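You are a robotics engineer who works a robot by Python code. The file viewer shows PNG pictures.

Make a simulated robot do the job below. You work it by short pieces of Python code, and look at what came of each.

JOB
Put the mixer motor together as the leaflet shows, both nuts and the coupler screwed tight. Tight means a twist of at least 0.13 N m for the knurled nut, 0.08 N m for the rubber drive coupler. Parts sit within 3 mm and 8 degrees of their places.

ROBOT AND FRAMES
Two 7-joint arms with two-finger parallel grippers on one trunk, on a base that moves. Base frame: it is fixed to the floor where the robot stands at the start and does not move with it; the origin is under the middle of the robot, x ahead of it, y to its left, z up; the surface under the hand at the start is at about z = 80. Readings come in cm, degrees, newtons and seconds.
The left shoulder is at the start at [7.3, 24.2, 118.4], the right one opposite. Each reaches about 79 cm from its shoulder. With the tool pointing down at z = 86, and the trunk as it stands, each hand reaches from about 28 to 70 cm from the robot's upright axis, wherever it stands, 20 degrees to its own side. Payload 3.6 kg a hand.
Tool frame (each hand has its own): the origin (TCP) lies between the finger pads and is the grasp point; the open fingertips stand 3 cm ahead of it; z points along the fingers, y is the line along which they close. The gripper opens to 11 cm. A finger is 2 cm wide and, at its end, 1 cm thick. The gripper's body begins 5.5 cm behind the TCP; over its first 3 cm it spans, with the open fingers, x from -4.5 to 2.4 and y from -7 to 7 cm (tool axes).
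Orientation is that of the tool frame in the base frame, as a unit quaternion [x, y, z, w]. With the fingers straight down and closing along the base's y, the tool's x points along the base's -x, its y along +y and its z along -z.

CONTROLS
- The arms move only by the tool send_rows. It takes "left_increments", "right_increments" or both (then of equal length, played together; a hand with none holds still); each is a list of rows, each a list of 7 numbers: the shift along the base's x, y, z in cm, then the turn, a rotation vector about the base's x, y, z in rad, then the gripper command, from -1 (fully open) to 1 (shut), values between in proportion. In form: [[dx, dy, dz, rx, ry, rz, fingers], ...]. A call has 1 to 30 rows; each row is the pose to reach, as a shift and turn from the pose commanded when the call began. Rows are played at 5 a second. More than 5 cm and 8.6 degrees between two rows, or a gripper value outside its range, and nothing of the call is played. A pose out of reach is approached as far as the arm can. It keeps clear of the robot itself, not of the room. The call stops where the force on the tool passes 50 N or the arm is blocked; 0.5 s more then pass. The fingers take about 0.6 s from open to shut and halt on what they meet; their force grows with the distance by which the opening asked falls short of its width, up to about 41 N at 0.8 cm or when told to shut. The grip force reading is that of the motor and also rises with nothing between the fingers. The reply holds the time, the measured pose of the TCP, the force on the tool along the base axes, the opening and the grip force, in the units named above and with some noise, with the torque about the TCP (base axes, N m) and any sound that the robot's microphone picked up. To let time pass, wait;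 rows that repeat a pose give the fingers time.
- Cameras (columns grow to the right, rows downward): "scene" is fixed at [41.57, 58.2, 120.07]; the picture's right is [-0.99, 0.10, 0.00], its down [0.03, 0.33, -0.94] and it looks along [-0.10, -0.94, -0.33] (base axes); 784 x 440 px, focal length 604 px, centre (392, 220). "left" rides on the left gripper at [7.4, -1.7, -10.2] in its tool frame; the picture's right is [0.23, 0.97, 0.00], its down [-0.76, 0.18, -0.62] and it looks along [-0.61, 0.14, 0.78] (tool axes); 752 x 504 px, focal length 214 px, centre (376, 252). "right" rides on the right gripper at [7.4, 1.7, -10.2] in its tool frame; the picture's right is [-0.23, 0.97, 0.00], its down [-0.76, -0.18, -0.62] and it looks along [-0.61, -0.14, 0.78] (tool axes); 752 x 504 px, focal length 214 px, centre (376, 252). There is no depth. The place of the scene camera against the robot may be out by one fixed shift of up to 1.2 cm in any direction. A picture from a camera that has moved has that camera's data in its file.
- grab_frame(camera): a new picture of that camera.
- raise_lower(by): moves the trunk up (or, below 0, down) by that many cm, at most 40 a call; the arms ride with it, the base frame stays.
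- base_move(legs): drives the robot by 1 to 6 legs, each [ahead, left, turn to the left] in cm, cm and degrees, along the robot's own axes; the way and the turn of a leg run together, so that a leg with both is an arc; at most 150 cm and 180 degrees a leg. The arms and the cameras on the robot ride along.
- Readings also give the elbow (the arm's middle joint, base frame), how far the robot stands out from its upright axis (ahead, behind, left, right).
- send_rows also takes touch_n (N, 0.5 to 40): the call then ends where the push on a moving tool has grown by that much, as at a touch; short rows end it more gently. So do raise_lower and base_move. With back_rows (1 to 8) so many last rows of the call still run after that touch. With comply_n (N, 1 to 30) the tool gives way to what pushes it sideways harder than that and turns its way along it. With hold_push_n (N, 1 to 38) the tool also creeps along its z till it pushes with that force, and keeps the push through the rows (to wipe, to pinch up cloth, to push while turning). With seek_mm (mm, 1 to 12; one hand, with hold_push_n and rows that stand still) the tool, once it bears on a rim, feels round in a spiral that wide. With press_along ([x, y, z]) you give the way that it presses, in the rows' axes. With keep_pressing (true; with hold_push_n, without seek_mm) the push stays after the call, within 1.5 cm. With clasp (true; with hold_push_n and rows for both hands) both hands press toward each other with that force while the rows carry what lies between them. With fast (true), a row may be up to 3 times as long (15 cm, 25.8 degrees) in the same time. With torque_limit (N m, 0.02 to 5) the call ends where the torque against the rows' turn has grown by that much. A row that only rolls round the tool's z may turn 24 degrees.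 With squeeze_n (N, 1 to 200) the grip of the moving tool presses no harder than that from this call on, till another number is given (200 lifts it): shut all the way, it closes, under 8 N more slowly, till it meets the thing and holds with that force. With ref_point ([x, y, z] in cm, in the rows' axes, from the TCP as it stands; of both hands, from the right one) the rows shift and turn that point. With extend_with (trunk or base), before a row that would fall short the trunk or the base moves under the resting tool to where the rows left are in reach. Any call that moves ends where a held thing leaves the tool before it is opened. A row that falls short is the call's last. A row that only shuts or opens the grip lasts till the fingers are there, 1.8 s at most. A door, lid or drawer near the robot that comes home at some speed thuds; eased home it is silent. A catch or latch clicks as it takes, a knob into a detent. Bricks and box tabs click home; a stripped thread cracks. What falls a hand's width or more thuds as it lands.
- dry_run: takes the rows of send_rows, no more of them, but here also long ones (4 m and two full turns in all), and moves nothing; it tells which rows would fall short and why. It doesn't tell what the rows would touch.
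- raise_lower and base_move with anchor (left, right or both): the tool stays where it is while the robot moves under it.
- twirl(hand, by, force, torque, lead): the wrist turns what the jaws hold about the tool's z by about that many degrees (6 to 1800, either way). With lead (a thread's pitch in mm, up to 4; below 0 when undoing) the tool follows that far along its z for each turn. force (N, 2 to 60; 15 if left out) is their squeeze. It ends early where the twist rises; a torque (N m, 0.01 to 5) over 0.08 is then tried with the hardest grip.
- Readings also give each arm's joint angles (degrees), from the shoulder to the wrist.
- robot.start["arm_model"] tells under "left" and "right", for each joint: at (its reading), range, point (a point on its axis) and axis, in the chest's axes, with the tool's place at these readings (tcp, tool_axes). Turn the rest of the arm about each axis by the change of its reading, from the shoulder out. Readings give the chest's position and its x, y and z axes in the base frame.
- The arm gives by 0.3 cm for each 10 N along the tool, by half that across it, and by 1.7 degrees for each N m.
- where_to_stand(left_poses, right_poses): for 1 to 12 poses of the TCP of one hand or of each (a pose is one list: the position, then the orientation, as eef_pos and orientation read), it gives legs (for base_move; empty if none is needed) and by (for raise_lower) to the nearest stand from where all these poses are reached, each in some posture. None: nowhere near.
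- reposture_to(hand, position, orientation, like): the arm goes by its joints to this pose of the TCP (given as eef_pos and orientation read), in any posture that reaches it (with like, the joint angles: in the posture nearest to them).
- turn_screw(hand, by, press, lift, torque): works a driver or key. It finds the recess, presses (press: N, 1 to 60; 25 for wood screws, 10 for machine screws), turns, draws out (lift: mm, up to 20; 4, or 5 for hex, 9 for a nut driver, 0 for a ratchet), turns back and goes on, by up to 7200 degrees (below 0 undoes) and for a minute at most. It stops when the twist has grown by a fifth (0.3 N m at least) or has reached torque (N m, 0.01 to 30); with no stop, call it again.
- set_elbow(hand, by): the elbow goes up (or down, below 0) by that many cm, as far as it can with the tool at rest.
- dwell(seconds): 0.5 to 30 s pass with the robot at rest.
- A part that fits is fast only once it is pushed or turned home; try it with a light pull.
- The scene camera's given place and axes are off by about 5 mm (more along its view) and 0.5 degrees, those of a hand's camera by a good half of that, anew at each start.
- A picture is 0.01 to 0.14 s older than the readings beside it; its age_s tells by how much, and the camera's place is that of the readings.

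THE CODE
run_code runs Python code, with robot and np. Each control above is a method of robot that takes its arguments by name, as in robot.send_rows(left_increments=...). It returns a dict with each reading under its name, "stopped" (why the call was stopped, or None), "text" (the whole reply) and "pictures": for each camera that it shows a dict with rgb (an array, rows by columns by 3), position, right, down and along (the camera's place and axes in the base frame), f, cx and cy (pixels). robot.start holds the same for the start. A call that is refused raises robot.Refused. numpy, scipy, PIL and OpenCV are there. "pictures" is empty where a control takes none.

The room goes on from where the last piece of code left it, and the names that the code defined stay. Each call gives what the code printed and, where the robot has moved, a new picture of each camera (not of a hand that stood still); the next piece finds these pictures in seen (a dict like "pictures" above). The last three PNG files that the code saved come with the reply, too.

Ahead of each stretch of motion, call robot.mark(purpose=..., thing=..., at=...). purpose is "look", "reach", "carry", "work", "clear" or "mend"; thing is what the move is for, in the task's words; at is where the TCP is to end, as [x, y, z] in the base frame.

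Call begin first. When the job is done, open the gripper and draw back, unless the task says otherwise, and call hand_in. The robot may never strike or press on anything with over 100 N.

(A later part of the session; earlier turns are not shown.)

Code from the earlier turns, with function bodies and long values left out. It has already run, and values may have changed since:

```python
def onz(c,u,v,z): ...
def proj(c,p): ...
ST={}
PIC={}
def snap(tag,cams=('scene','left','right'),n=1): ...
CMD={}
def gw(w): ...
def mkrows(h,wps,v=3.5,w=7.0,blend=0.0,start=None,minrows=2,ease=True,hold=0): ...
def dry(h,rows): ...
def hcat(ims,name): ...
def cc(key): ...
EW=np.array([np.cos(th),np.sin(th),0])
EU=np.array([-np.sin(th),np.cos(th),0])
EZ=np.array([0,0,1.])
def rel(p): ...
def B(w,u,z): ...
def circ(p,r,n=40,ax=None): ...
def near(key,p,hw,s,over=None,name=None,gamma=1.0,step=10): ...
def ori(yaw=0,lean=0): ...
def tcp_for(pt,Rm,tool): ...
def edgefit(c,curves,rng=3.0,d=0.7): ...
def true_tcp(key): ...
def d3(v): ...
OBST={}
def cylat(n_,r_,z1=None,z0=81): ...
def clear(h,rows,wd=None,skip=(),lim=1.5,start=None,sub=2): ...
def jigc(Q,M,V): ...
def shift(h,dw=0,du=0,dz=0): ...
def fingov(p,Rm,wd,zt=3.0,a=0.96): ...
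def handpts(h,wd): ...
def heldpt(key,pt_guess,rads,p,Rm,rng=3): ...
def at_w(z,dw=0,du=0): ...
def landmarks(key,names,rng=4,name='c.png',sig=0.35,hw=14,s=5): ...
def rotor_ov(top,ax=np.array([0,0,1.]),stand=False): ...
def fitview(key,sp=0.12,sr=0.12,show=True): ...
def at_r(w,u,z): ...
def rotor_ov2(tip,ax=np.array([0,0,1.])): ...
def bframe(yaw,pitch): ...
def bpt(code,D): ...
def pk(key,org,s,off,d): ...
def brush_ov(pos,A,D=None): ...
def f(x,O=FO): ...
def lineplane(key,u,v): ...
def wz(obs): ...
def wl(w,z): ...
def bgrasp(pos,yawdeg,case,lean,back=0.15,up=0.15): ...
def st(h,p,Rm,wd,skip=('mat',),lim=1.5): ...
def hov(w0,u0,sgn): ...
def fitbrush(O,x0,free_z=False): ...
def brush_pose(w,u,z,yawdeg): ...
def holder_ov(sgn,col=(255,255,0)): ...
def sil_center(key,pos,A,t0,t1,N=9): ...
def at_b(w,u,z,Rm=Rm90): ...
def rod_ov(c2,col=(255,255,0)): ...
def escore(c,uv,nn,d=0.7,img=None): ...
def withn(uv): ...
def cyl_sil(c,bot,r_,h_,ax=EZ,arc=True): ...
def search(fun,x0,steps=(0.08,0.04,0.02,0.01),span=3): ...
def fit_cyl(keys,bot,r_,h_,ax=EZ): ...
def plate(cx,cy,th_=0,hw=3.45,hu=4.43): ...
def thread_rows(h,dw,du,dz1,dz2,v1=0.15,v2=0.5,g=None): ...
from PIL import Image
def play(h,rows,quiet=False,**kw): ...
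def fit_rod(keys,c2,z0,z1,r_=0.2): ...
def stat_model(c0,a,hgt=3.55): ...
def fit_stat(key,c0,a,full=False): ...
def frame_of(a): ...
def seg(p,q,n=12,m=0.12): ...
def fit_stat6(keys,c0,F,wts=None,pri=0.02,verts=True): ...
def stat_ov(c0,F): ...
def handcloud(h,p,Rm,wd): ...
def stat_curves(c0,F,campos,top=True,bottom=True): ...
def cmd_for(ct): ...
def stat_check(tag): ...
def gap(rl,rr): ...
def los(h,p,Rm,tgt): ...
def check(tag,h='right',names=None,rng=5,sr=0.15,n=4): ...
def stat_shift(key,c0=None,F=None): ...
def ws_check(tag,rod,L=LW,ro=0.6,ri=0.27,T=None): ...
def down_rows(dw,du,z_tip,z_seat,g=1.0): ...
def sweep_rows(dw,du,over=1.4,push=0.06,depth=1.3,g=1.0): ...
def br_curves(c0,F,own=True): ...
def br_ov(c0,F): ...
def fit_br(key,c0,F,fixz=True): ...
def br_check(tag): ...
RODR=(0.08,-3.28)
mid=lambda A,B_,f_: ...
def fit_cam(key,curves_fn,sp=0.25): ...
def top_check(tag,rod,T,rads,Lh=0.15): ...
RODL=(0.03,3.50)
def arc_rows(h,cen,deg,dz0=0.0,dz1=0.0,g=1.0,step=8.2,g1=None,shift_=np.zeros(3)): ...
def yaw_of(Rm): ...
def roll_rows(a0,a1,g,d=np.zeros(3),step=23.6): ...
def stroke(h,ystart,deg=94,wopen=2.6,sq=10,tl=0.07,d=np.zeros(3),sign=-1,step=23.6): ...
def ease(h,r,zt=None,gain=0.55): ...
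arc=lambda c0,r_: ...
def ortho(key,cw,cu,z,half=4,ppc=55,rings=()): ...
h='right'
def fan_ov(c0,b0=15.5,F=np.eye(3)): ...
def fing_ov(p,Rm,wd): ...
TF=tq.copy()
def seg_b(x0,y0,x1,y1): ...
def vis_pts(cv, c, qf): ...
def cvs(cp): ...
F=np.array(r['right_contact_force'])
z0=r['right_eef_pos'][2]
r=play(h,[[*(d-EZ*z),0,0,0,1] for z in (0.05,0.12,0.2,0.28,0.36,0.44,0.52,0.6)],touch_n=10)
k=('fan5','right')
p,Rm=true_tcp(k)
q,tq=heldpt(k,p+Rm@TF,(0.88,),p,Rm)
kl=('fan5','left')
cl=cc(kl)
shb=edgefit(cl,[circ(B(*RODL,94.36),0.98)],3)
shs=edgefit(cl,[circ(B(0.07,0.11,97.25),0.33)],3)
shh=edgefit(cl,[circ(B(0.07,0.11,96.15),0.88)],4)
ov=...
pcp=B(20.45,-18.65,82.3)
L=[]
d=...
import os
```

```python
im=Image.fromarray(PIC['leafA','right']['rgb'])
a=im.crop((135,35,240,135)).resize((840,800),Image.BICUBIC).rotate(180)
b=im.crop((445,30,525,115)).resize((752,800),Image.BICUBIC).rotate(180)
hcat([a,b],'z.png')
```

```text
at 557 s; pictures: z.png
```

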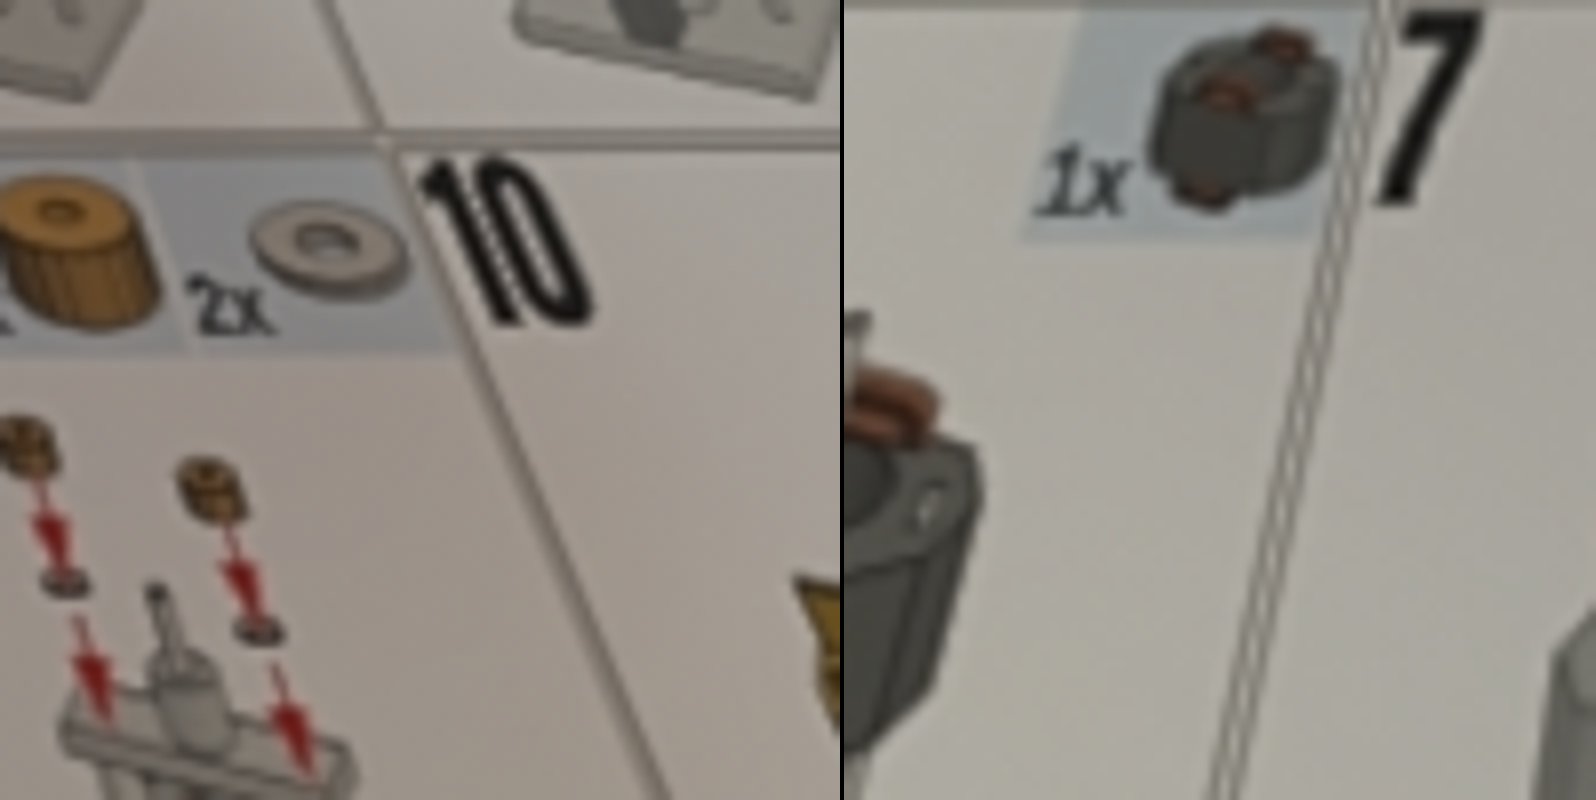

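```python
im=Image.fromarray(PIC['leafB','right']['rgb'])
a=im.crop((135,35,240,135)).resize((840,800),Image.BICUBIC).rotate(180)
b=im.crop((445,30,525,115)).resize((752,800),Image.BICUBIC).rotate(180)
hcat([a,b],'z.png')
```

```text
at 557 s; pictures: z.png
```

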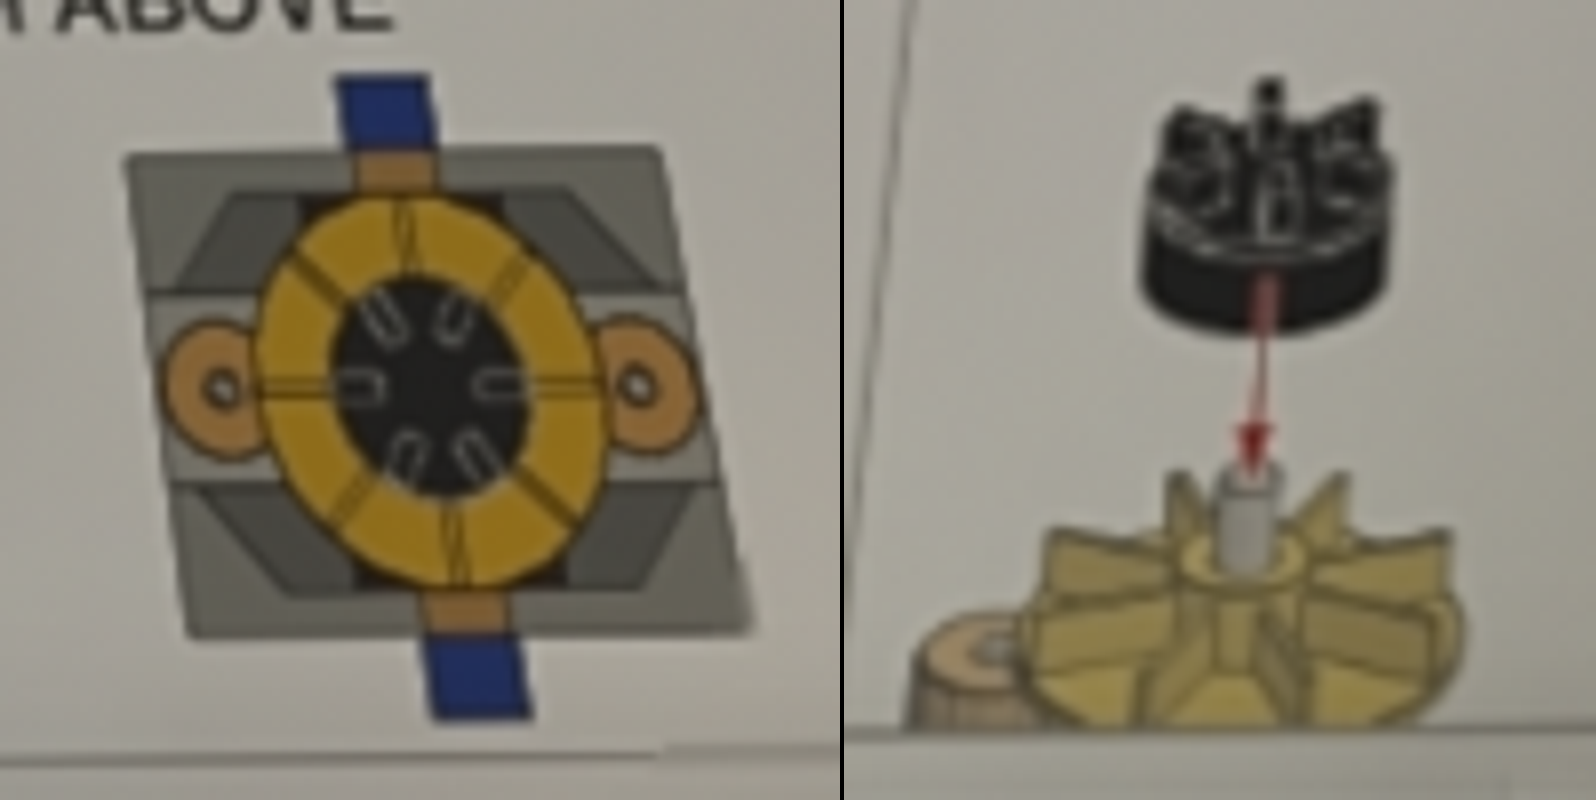

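```python
rows=[[0,0,0,*(EZ*np.radians(-a)),1] for a in (3,7,11,14.5,14.5,14.5)]
r=play(h,rows,torque_limit=0.1)
print(yaw_of(CMD[h][1]),r.get('heard'))
snap('fan6',n=4)
ims=[]
for t in('fan5','fan6'):
    ims.append(near((t,'scene'),B(0,0,85.5),(25,25),12,None,gamma=0.7))
hcat(ims,'z.png')
ims=[]
for t in('fan5','fan6'):
    ims.append(near((t,'right'),B(-1,-1,91.5),(25,25),12,None,gamma=0.7))
hcat(ims,'z2.png')
ims=[]
for t in('fan5','fan6'):
    ims.append(near((t,'left'),B(0,0,89),(60,60),6,None,gamma=0.7))
hcat(ims,'z3.png')
```

```text
t=558.2 right pos [35.08, -31.36, 98.31] F [-1.0, -0.4, 1.1] T [-0.01, -0.02, 0.0] w 5.71 gf 20.3 | stopped: None | right joints allow a turn about the tool's z of: [140.0, -280.0]
45.08476695359576 None
at 558 s; pictures: scene, right, z.png, z2.png, z3.png
```

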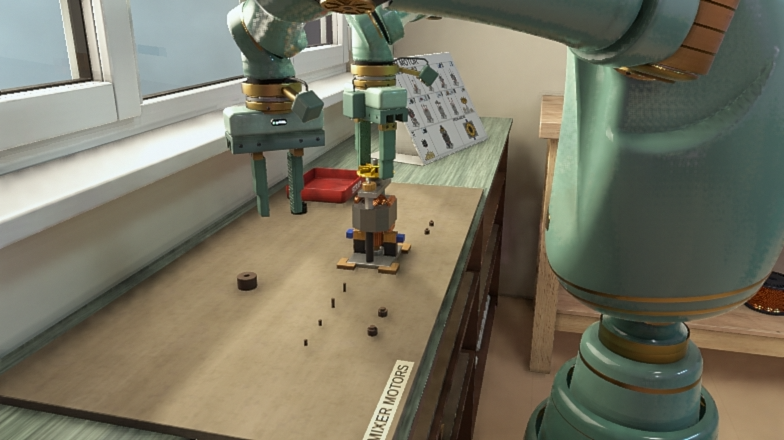

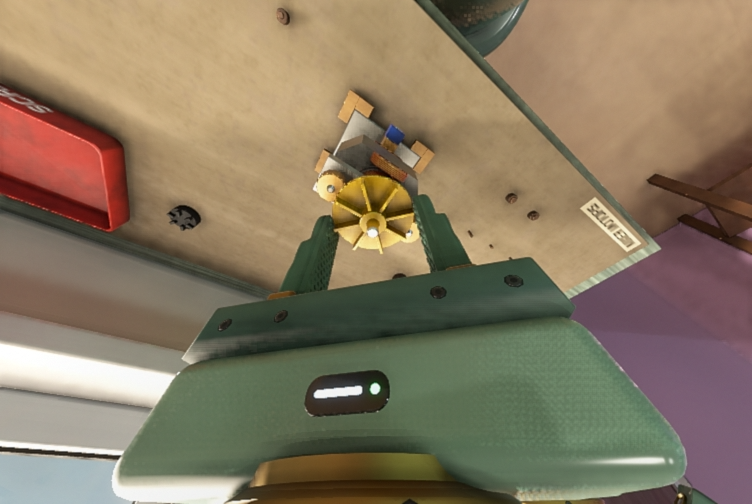

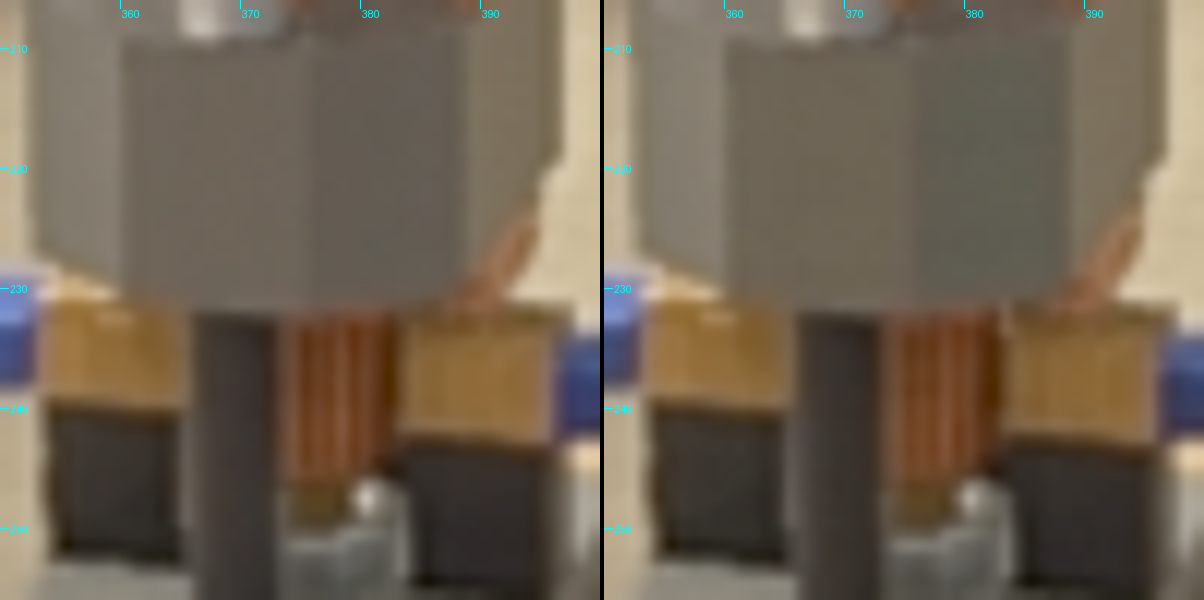

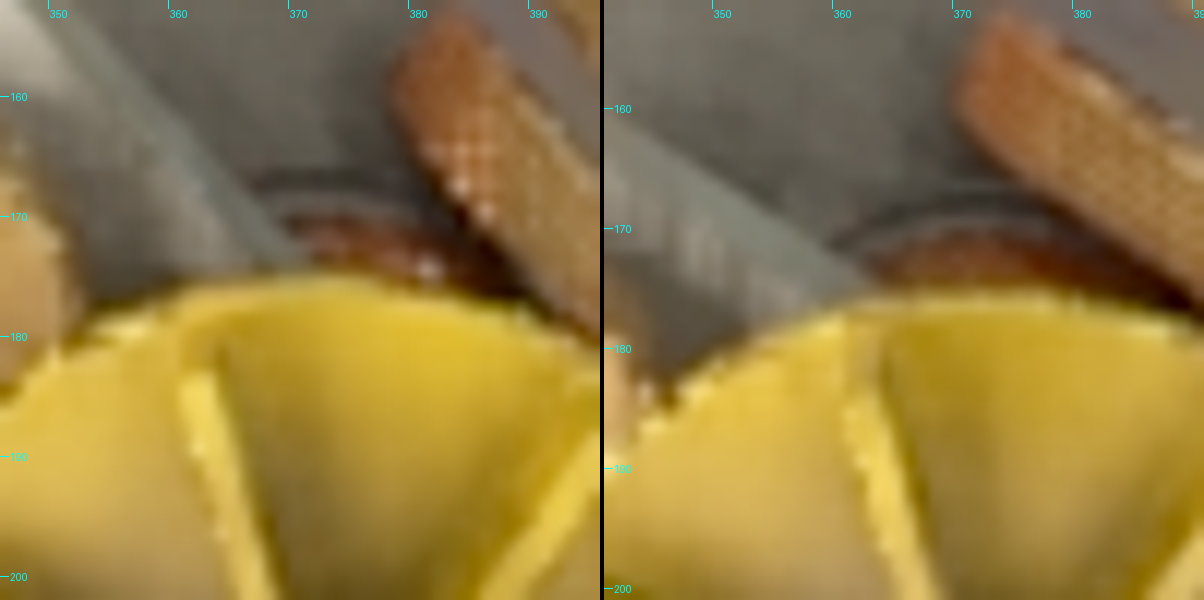

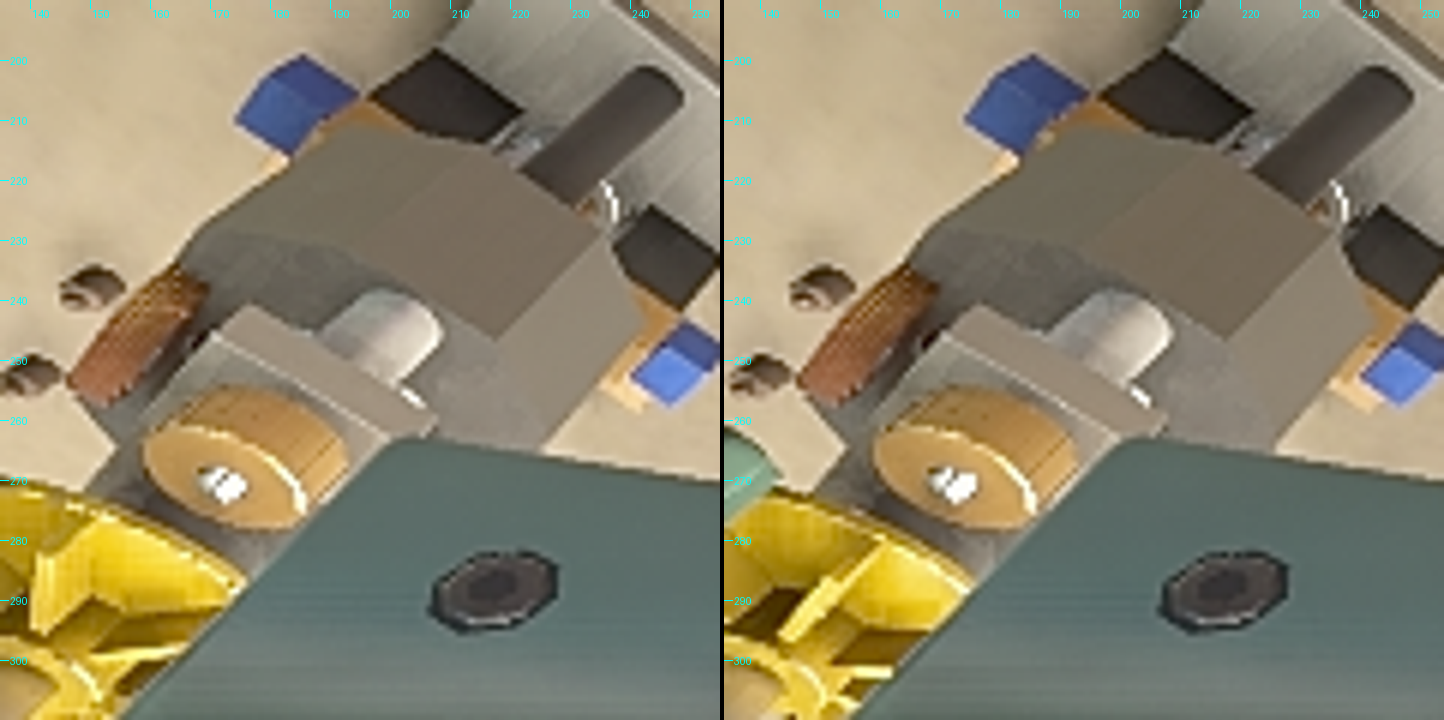

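```python
OBST['fanP']=('cyl',0.07,0.11,2.9,95.0,96.2)
p0,R0=CMD[h]; g=gw(6.9)
robot.mark(purpose='clear',thing='yellow fan',at=(p0+EZ*3.0).tolist())
r=play(h,[[0,0,0,0,0,0,g],[0,0,0.4,0,0,0,g],[0,0,1.5,0,0,0,g],[0,0,3.0,0,0,0,g]],quiet=True)
print(r['stopped'],r['right_contact_force'],r['right_gripper_width'])
snap('fan7',n=4)
p0,R0=CMD[h]; Rc_=ori(90)
pH=tcp_for(B(20.45,-18.65,84.3),Rc_,np.array([0,-0.05,3.2]))
rows=mkrows(h,[(p0+EZ*0.3-EU*5+EW*6,mid(R0,Rc_,0.3),gw(6.5)),(pH+EZ*3.0+EU*1.2-EW*1.2,Rc_,gw(4.6)),(pH,Rc_,gw(4.6))],v=2.8,blend=1.2,hold=2)
print(len(rows),clear(h,rows,lim=2.0)); print(dry(h,rows))
```

```text
None [-0.1, -0.1, -0.2] 6.9
16 [(1.09, ('shaft', 'tip'), 2.5), (1.5, ('coup', 'tip'), 14.0), (1.81, ('fanP', 'tip'), 4.0)]
every row is in reach
at 560 s; pictures: scene, right
```

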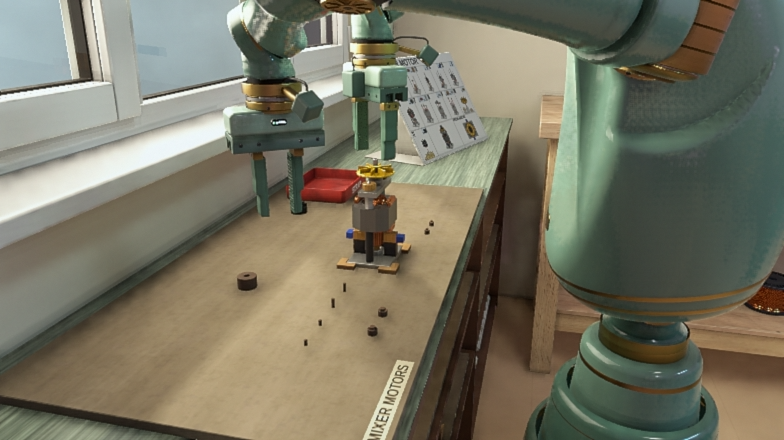

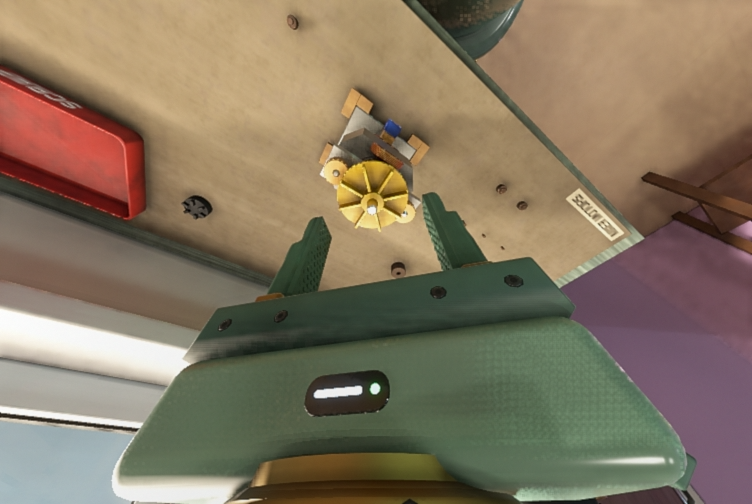

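```python
robot.mark(purpose='reach',thing='rubber drive coupler',at=tcp_for(B(20.45,-18.65,81.3),Rc_,np.array([0,-0.05,3.2])).tolist())
rows=mkrows(h,[(p0+EZ*1.0-EU*5+EW*6,mid(R0,Rc_,0.3),gw(6.5)),(pH+EZ*3.0+EU*1.2-EW*1.2,Rc_,gw(4.6)),(pH,Rc_,gw(4.6))],v=2.8,blend=1.2,hold=2)
print(len(rows),clear(h,rows,lim=2.0))
r=play(h,rows)
snap('cp0',n=4); k=('cp0','right'); p,Rm=true_tcp(k)
q,tq=heldpt(k,B(20.45,-18.65,82.25),(1.5,),p,Rm); print('tcp',rel(p).round(2),'top',rel(q).round(3),tq.round(3))
ov=[circ(q,1.5),(circ(q-EZ*1.25,1.5),(0,255,255))]
hcat([near(k,q,(30,30),12,ov,gamma=0.55),near(k,q,(30,30),12,None,gamma=0.55)],'z.png')
```

```text
16 [(1.37, ('shaft', 'tip'), 2.0), (1.5, ('coup', 'tip'), 14.0)]
t=563.1 right pos [47.96, -55.96, 87.26] F [-0.9, 0.5, 0.2] T [-0.02, 0.01, 0.0] w 4.61 gf 0.1 | stopped: None | right joints allow a turn about the tool's z of: [200.0, -140.0]
tcp [ 20.31 -18.6   87.4 ] top [ 20.521 -18.355  82.25 ] [-0.224 -0.174  5.156]
at 563 s; pictures: scene, right, z.png
```

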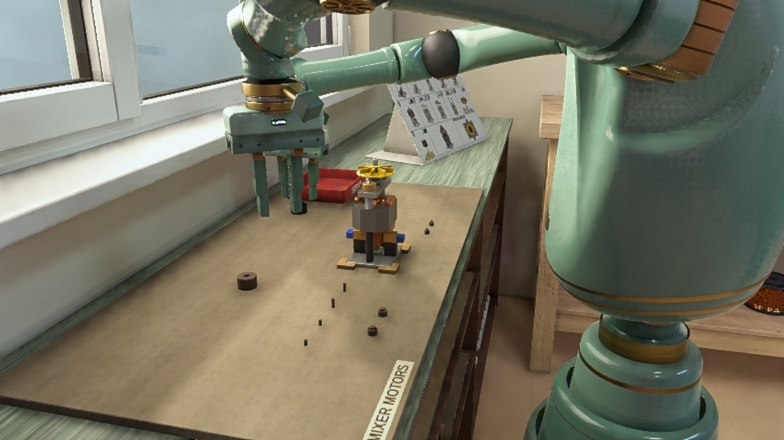

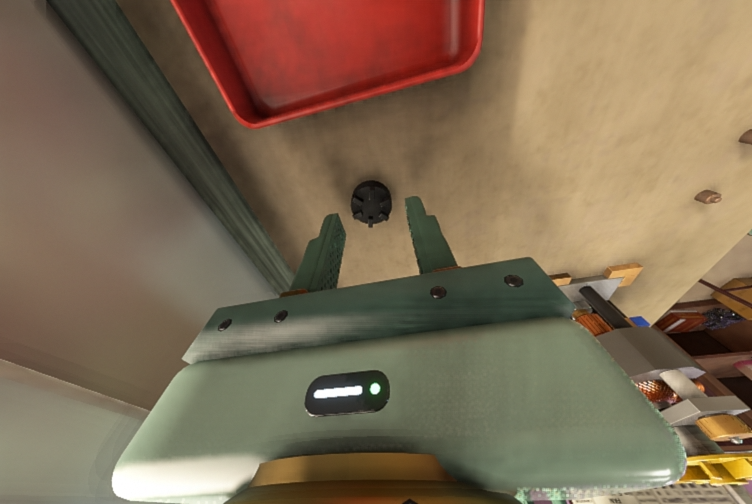

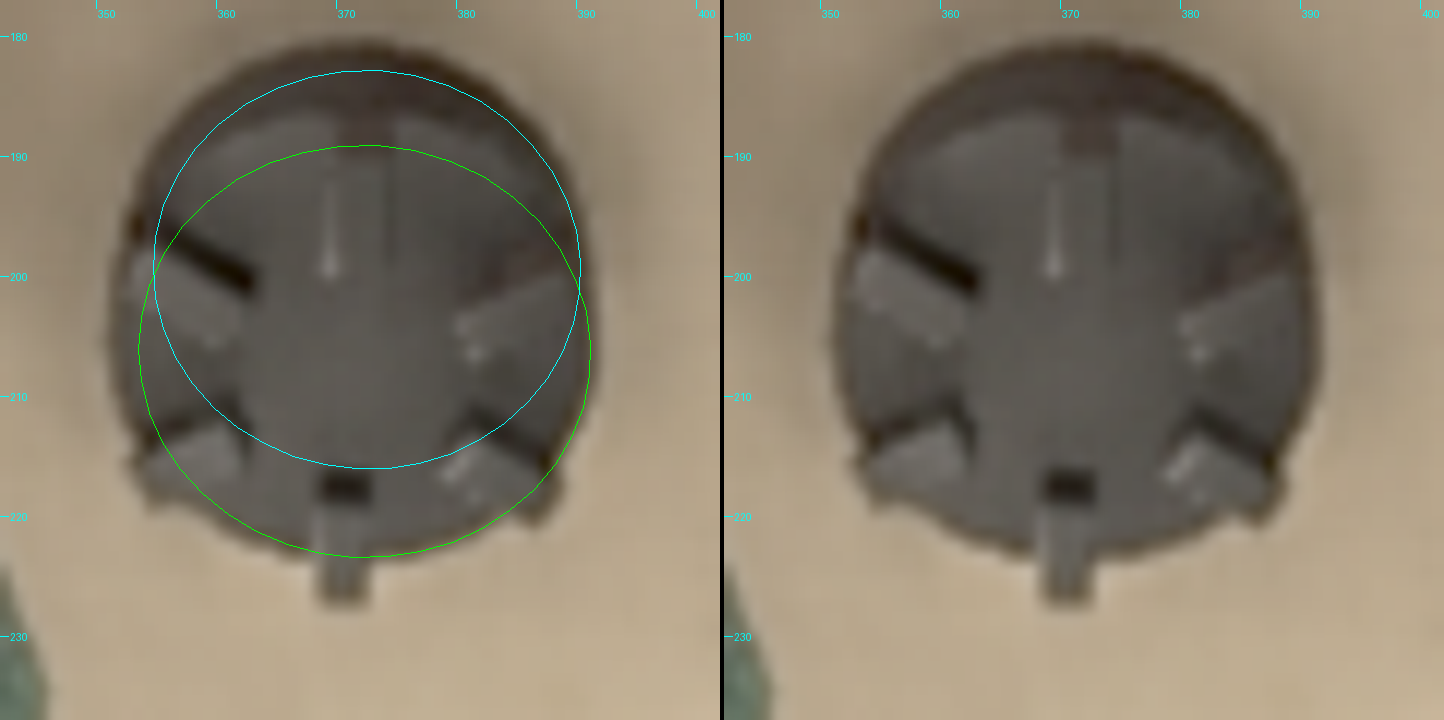

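```python
def arc(c0,r_,a0,a1,n=24):
    a=np.radians(np.linspace(a0,a1,n)); return c0+r_*(np.cos(a)[:,None]*EW+np.sin(a)[:,None]*EU)
def coup_curves(cb,r_,H,cp):
    v=rel(cp)[:2]-rel(cb)[:2]; b=np.degrees(np.arctan2(v[1],v[0]))
    return [arc(cb,r_,b-70,b+70,30),arc(cb+EZ*H,r_,b-60,b+60,24),arc(cb+EZ*H,r_,b+85,b+275,40)]
c=cc(k); img=np.sqrt(c['rgb'].astype(np.float32)/255)*255
def f(x):
    cv=coup_curves(B(x[0],x[1],81.0),x[2],x[3],c['position']); qq=[withn(proj(c,a)) for a in cv]
    return escore(c,np.vstack([a for a,b in qq]),np.vstack([b for a,b in qq]),img=img).mean()
x=search(f,[20.58,-18.4,1.62,1.15],steps=(0.05,0.02,0.01),span=3); print(x.round(3))
cb=B(x[0],x[1],81.0); RC,HC=x[2],x[3]; print('tool',(Rm.T@(cb-p)).round(3))
hcat([near(k,q,(30,30),12,coup_curves(cb,RC,HC,c['position']),gamma=0.55)],'z.png')
```

```text
[ 20.61 -18.39   1.67   1.09]
tool [-0.185 -0.255  6.407]
at 563 s; pictures: z.png
```

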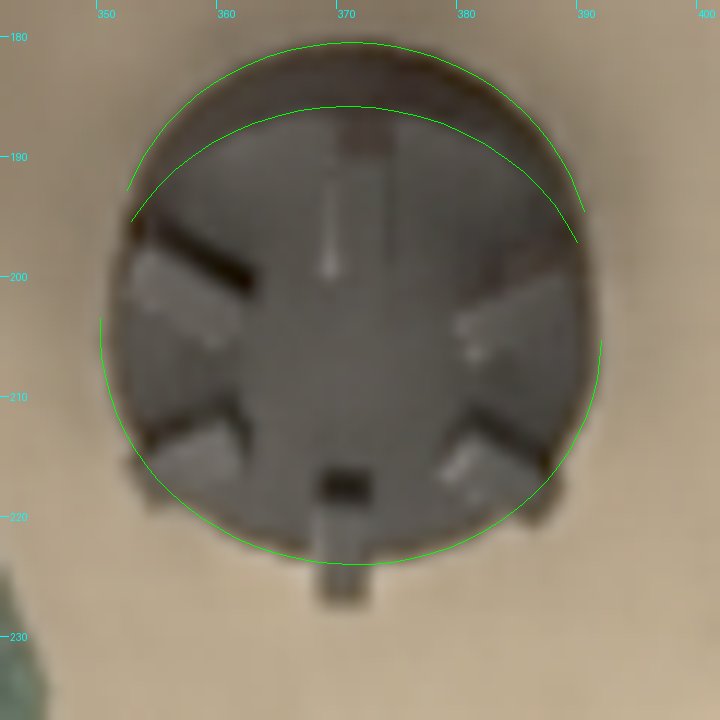

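```python
pc,Rc=CMD[h]; d=Rm@np.array([-0.185,-0.205,0]); zt=84.4
dz=zt-0.5*(rel(p)[2]+ST['right_eef_pos'][2])
rows=mkrows(h,[(pc+d+EZ*(-1.3),Rc_,gw(4.5)),(pc+d+EZ*dz,Rc_,gw(4.2))],v=0.7,hold=1)
r=play(h,rows,touch_n=4)
def coup_fit(k,cb0,p,Rm,RC=1.66,HC=1.12,which=(0,1,2)):
    c=dict(cc(k)); c['rgb']=(np.sqrt(c['rgb'].astype(np.float32)/255)*255)
    cv=coup_curves(cb0,RC,HC,c['position']); cv=[cv[i] for i in which]
    sh=edgefit(c,cv,3); m=cb0+EZ*HC/2; q=onz(c,*(proj(c,m)+sh),m[2])-EZ*HC/2
    return q,Rm.T@(q-p)
snap('cp1',n=2); k=('cp1','right'); p,Rm=true_tcp(k)
q,tq=coup_fit(k,cb,p,Rm); print('tcp',rel(p).round(2),'bottom',rel(q).round(3),tq.round(3))
```

```text
t=565.0 right pos [48.26, -55.83, 84.44] F [0.3, 0.4, -1.3] T [0.01, 0.01, 0.02] w 4.29 gf 0.1 | stopped: None | right joints allow a turn about the tool's z of: [210.0, -140.0]
tcp [ 20.76 -18.36  84.5 ] bottom [ 20.738 -18.279  81.   ] [-0.066  0.041  3.499]
at 565 s; pictures: scene, right
```

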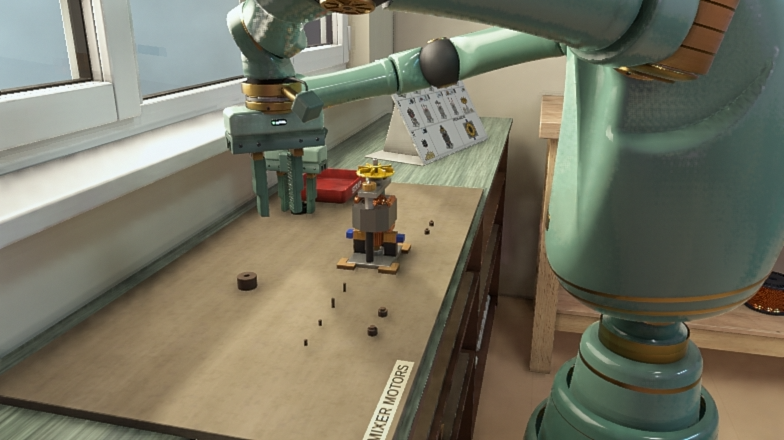

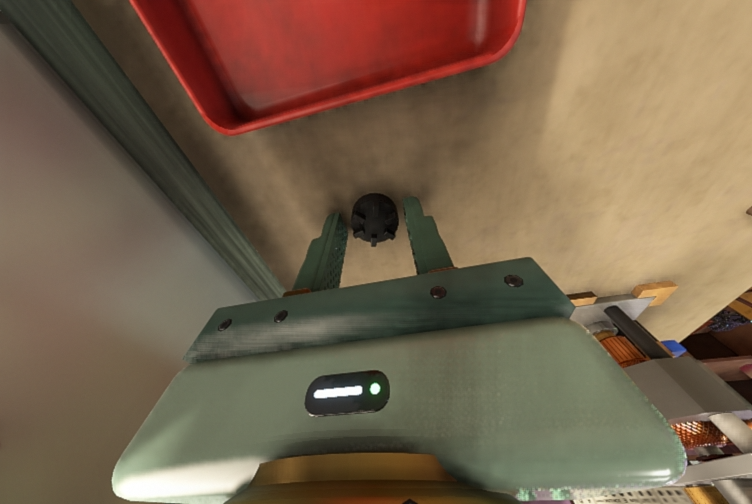

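```python
d=Rm@np.array([-0.06,0.06,0])-EZ*0.08
r=play(h,[[*d,0,0,0,gw(3.9)],[*d,0,0,0,1],[*d,0,0,0,1]],squeeze_n=24)
snap('cp2',n=4); k=('cp2','right'); p,Rm=true_tcp(k)
q,tq=coup_fit(k,cb,p,Rm); print('tcp',rel(p).round(2),'bottom',rel(q).round(3),tq.round(3))
hcat([near(k,q+EZ*0.6,(34,34),11,coup_curves(q,1.66,1.12,cc(k)['position']),gamma=0.55)],'z.png')
TC=tq.copy(); OBST.pop('coup',None)
pc,Rc=CMD[h]; Rp=ori(100)
pT=tcp_for(B(0.05,0.13,97.75),Rp,TC)
rows=mkrows(h,[(pc+EZ*2.0,Rc,1),(pT+EZ*1.0-EU*5+EW*5.5,Rp,1),(pT+EZ*0.7-EU*1.0+EW*1.1,Rp,1),(pT,Rp,1)],v=2.0,blend=1.3,hold=3)
print(len(rows),clear(h,rows,wd=3.2,lim=1.5)); print(dry(h,rows))
```

```text
t=566.0 right pos [48.38, -55.71, 84.37] F [-0.3, -1.2, -0.1] T [0.04, -0.01, -0.01] w 3.16 gf 23.9 | stopped: None | right joints allow a turn about the tool's z of: [210.0, -140.0]
tcp [ 20.51 -18.33  84.47] bottom [ 20.589 -18.327  81.   ] [-0.013 -0.062  3.471]
23 [(0.29, ('mat', 'tip'), 0.0), (1.3, ('shaft', 'tip'), 18.5)]
every row is in reach
at 566 s; pictures: scene, right, z.png
```

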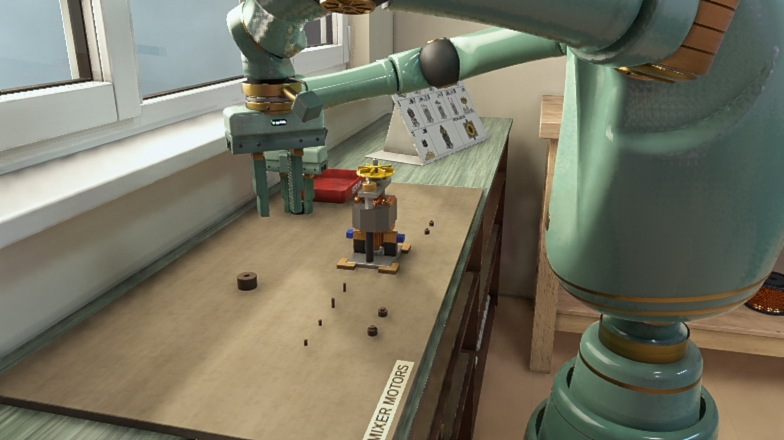

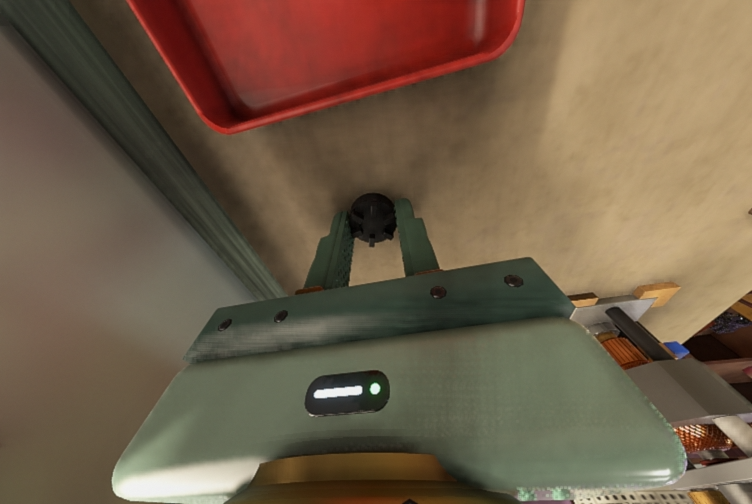

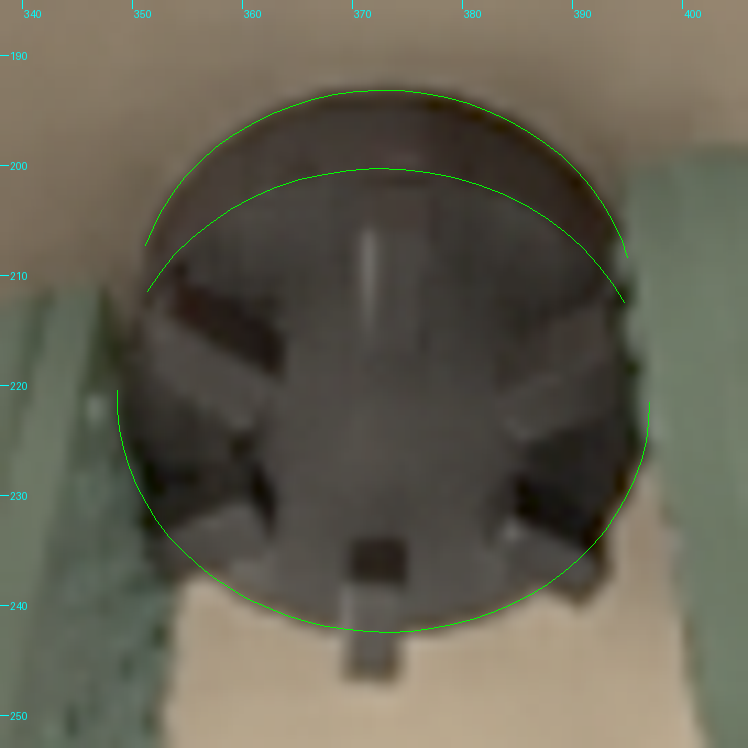

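```python
robot.mark(purpose='carry',thing='rubber drive coupler',at=tcp_for(B(0.05,0.13,96.5),Rp,TC).tolist())
r=play(h,rows); print(r.get('heard'))
snap('cp3',n=4); k=('cp3','right'); p,Rm=true_tcp(k)
q,tq=coup_fit(k,p+Rm@TC,p,Rm,1.61,1.27); print('tcp',rel(p).round(2),'bottom',rel(q).round(3),tq.round(3))
FC=B(0.07,0.11,95.05)
ov=coup_curves(q,1.61,1.27,cc(k)['position'])+[(a[0] if isinstance(a,tuple) else a,(255,0,0)) for a in fan_ov(FC,0)[2:]]+[(circ(B(*RODR,94.36),0.98),(0,0,255))]
sh=[(circ(B(0.07,0.11,97.25),0.31),(255,0,0)),(circ(FC+EZ*1.15,0.88),(255,0,0)),circ(q,1.6),circ(q+EZ*1.27,1.6)]
hcat([near(k,q-EZ*1.5,(48,52),8,ov,gamma=0.7),near(k,q-EZ*1.5,(48,52),8,None,gamma=0.7)],'z.png')
hcat([near(('cp3','scene'),q-EZ*0.5,(24,22),14,sh,gamma=0.8),near(('cp3','left'),q-EZ*0.5,(45,38),8,sh,gamma=0.8)],'z2.png')
```

```text
t=570.7 right pos [35.08, -31.29, 101.03] F [0.2, 0.8, 0.2] T [0.0, 0.0, 0.02] w 3.16 gf 24.5 | stopped: None | right joints allow a turn about the tool's z of: [200.0, -230.0]
None
tcp [  0.02   0.18 101.15] bottom [ 0.087  0.156 97.683] [ 0.041 -0.042  3.471]
at 571 s; pictures: scene, right, z.png, z2.png
```

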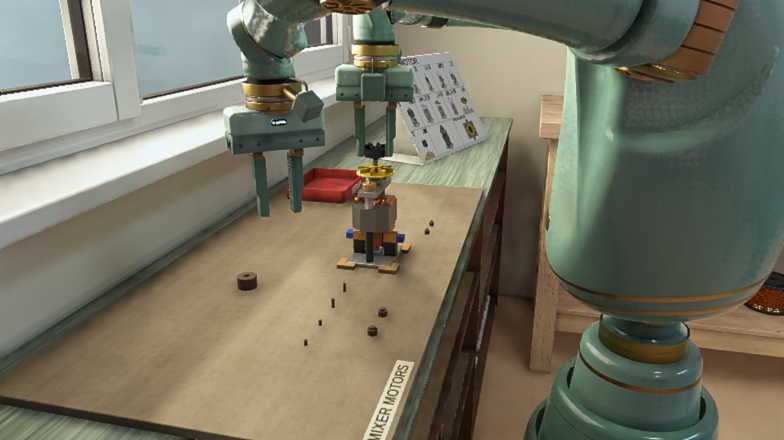

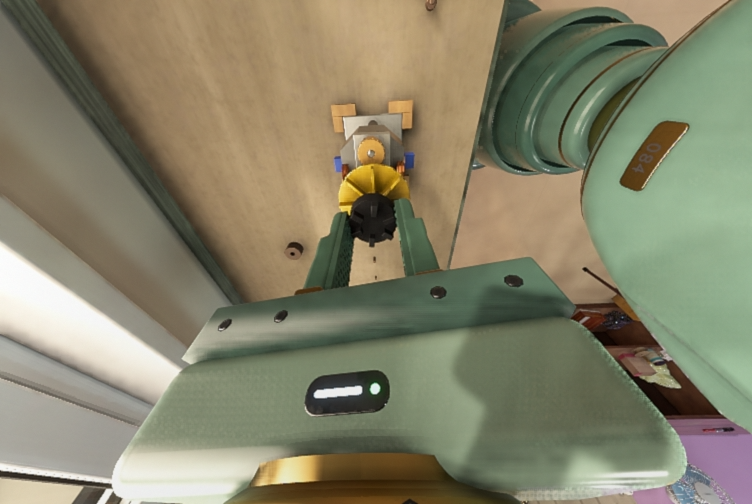

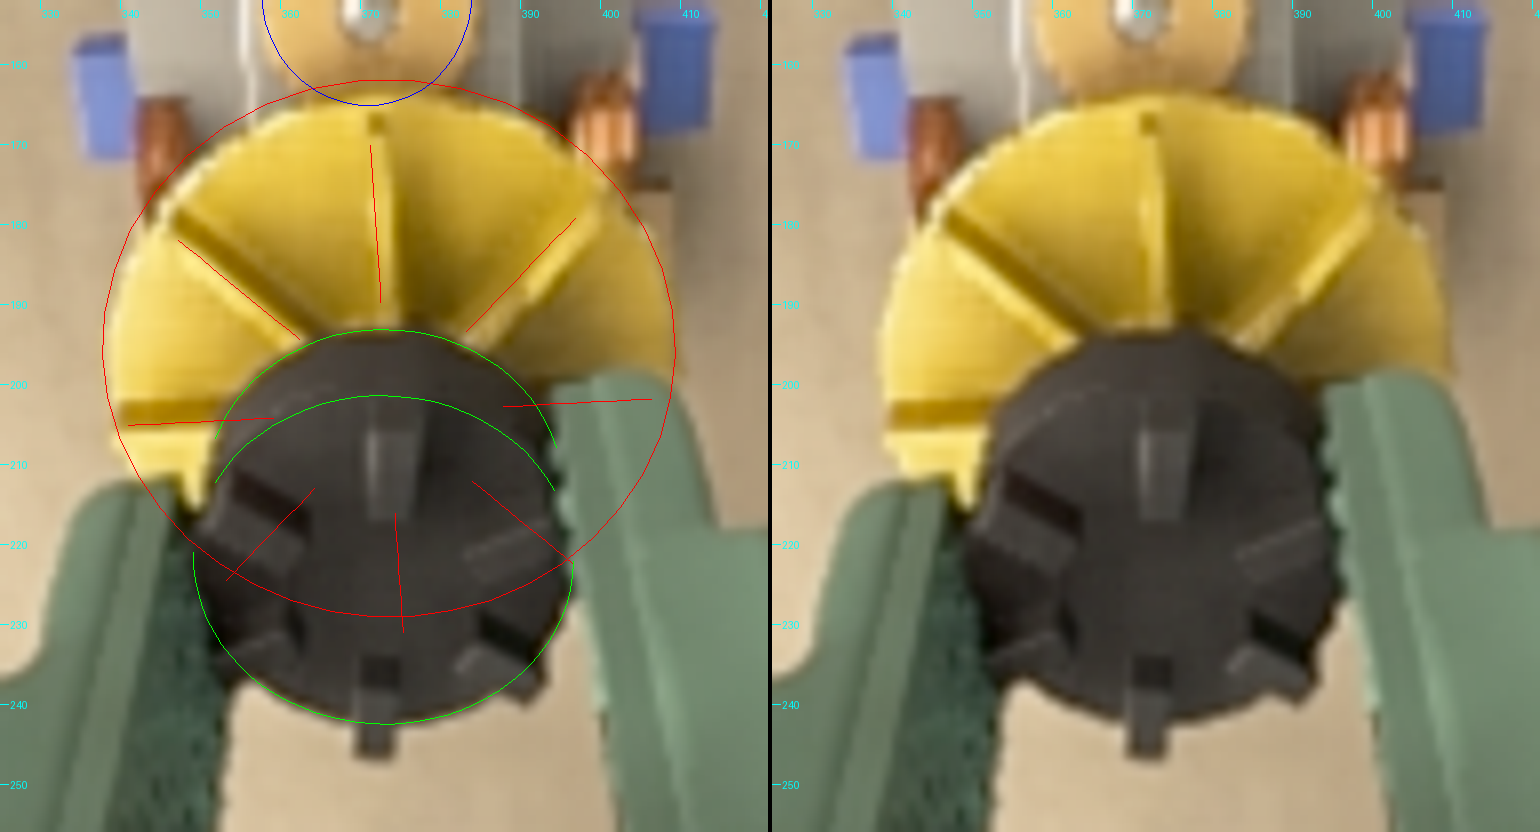

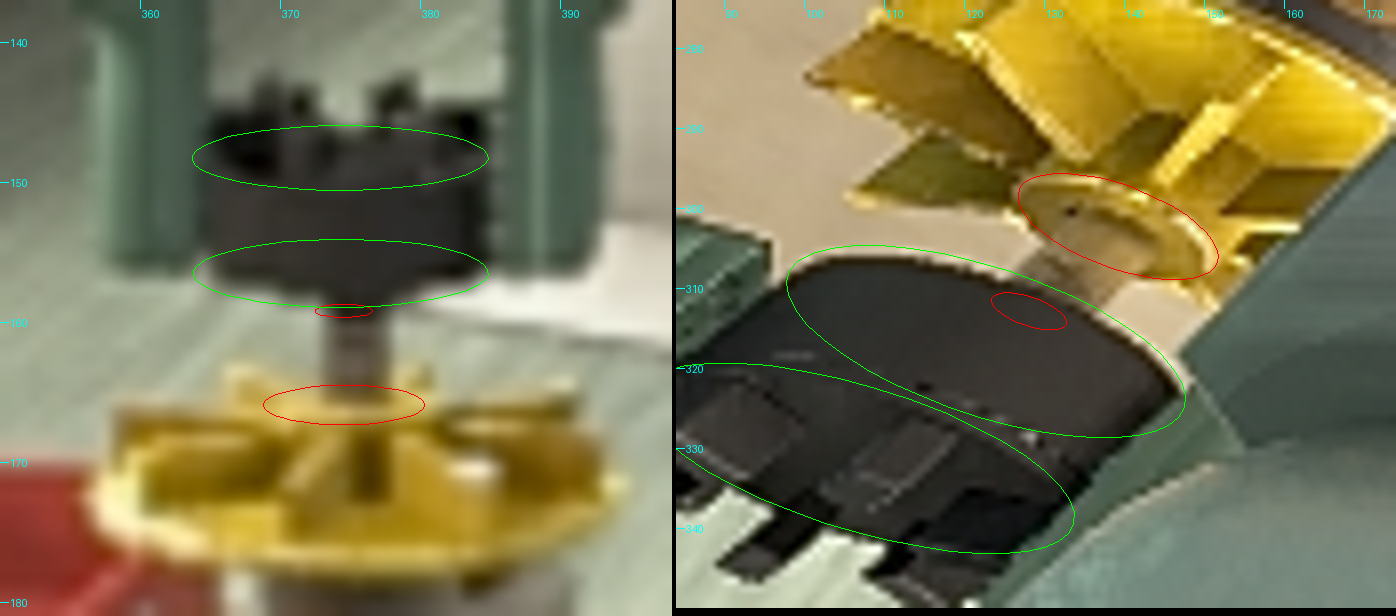

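```python
def fan_curves(c0,b0,rd,zb,bear=None,half=180,rmin=1.0):
    out=[]
    out.append(arc(c0+EZ*0.1,rd,(bear or 0)-half,(bear or 0)+half,60))
    for i in range(8):
        a_=b0+45*i
        if bear is not None and abs((a_-bear+180)%360-180)>half+15: continue
        a=np.radians(a_); e=np.cos(a)*EW+np.sin(a)*EU; n=np.cross(EZ,e)
        for s in(-1,1): out.append(seg(c0+EZ*zb+e*rmin+s*0.08*n,c0+EZ*zb+e*2.6+s*0.08*n))
    return out
def sc_(c,cv):
    qq=[withn(proj(c,a)) for a in cv]; return escore(c,np.vstack([a for a,b in qq]),np.vstack([b for a,b in qq])).mean()
k7=('fan7','right'); c7=cc(k7)
shh=edgefit(c7,[circ(FC+EZ*1.15,0.88)],3); hub=onz(c7,*(proj(c7,FC+EZ*1.15)+shh),96.2); print('hub',rel(hub).round(3))
shs=edgefit(c7,[circ(FC+EZ*2.2,0.33)],3); tip=onz(c7,*(proj(c7,FC+EZ*2.2)+shs),97.25); print('tip',rel(tip).round(3))
x=search(lambda x:sc_(c7,fan_curves(B(x[0],x[1],95.05),x[2]*20,x[3],x[4])),[*rel(hub)[:2],0,2.85,1.0],steps=(0.04,0.02,0.01),span=2); print('fan7 fit',x.round(3))
RD,ZB=x[3],x[4]; x7=x
c=cc(k)
x=search(lambda x:sc_(c,fan_curves(B(x[0],x[1],95.05),x[2]*20,RD,ZB,bear=270,half=80,rmin=1.65)),[0.03,0.2,x7[2]],steps=(0.04,0.02,0.01),span=4); print('cp3 fit',x.round(3),'coupler',rel(q).round(3))
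hcat([near(k7,FC,(45,45),8,fan_curves(B(x7[0],x7[1],95.05),x7[2]*20,RD,ZB)+[circ(hub,0.88),circ(tip,0.33)]),near(k,FC,(45,45),8,fan_curves(B(x[0],x[1],95.05),x[2]*20,RD,ZB,bear=270,half=80,rmin=1.65))],'z.png')
# height of the coupler from the left camera
cl=cc(('cp3','left')); cpos=cl['position']; v=rel(cpos)[:2]; b=np.degrees(np.arctan2(v[1],v[0]))
sh1=edgefit(cl,[arc(q,1.6,b-70,b+70)],4); sh2=edgefit(cl,[circ(FC+EZ*1.15,0.88)],3); print(sh1,sh2,proj(cl,q+EZ)-proj(cl,q),proj(cl,q+EW)-proj(cl,q),proj(cl,q+EU)-proj(cl,q))
```

```text
hub [ 0.012  0.121 96.2  ]
tip [ 0.081  0.108 97.25 ]
fan7 fit [0.022 0.111 0.01  2.95  0.94 ]
cp3 fit [ 0.02  0.31 -0.01] coupler [ 0.087  0.156 97.683]
[-0.4  1. ] [-0.5 -0. ] [-12.311  11.34 ] [14.649  5.685] [ 4.007 -4.83 ]
at 571 s; pictures: z.png
```

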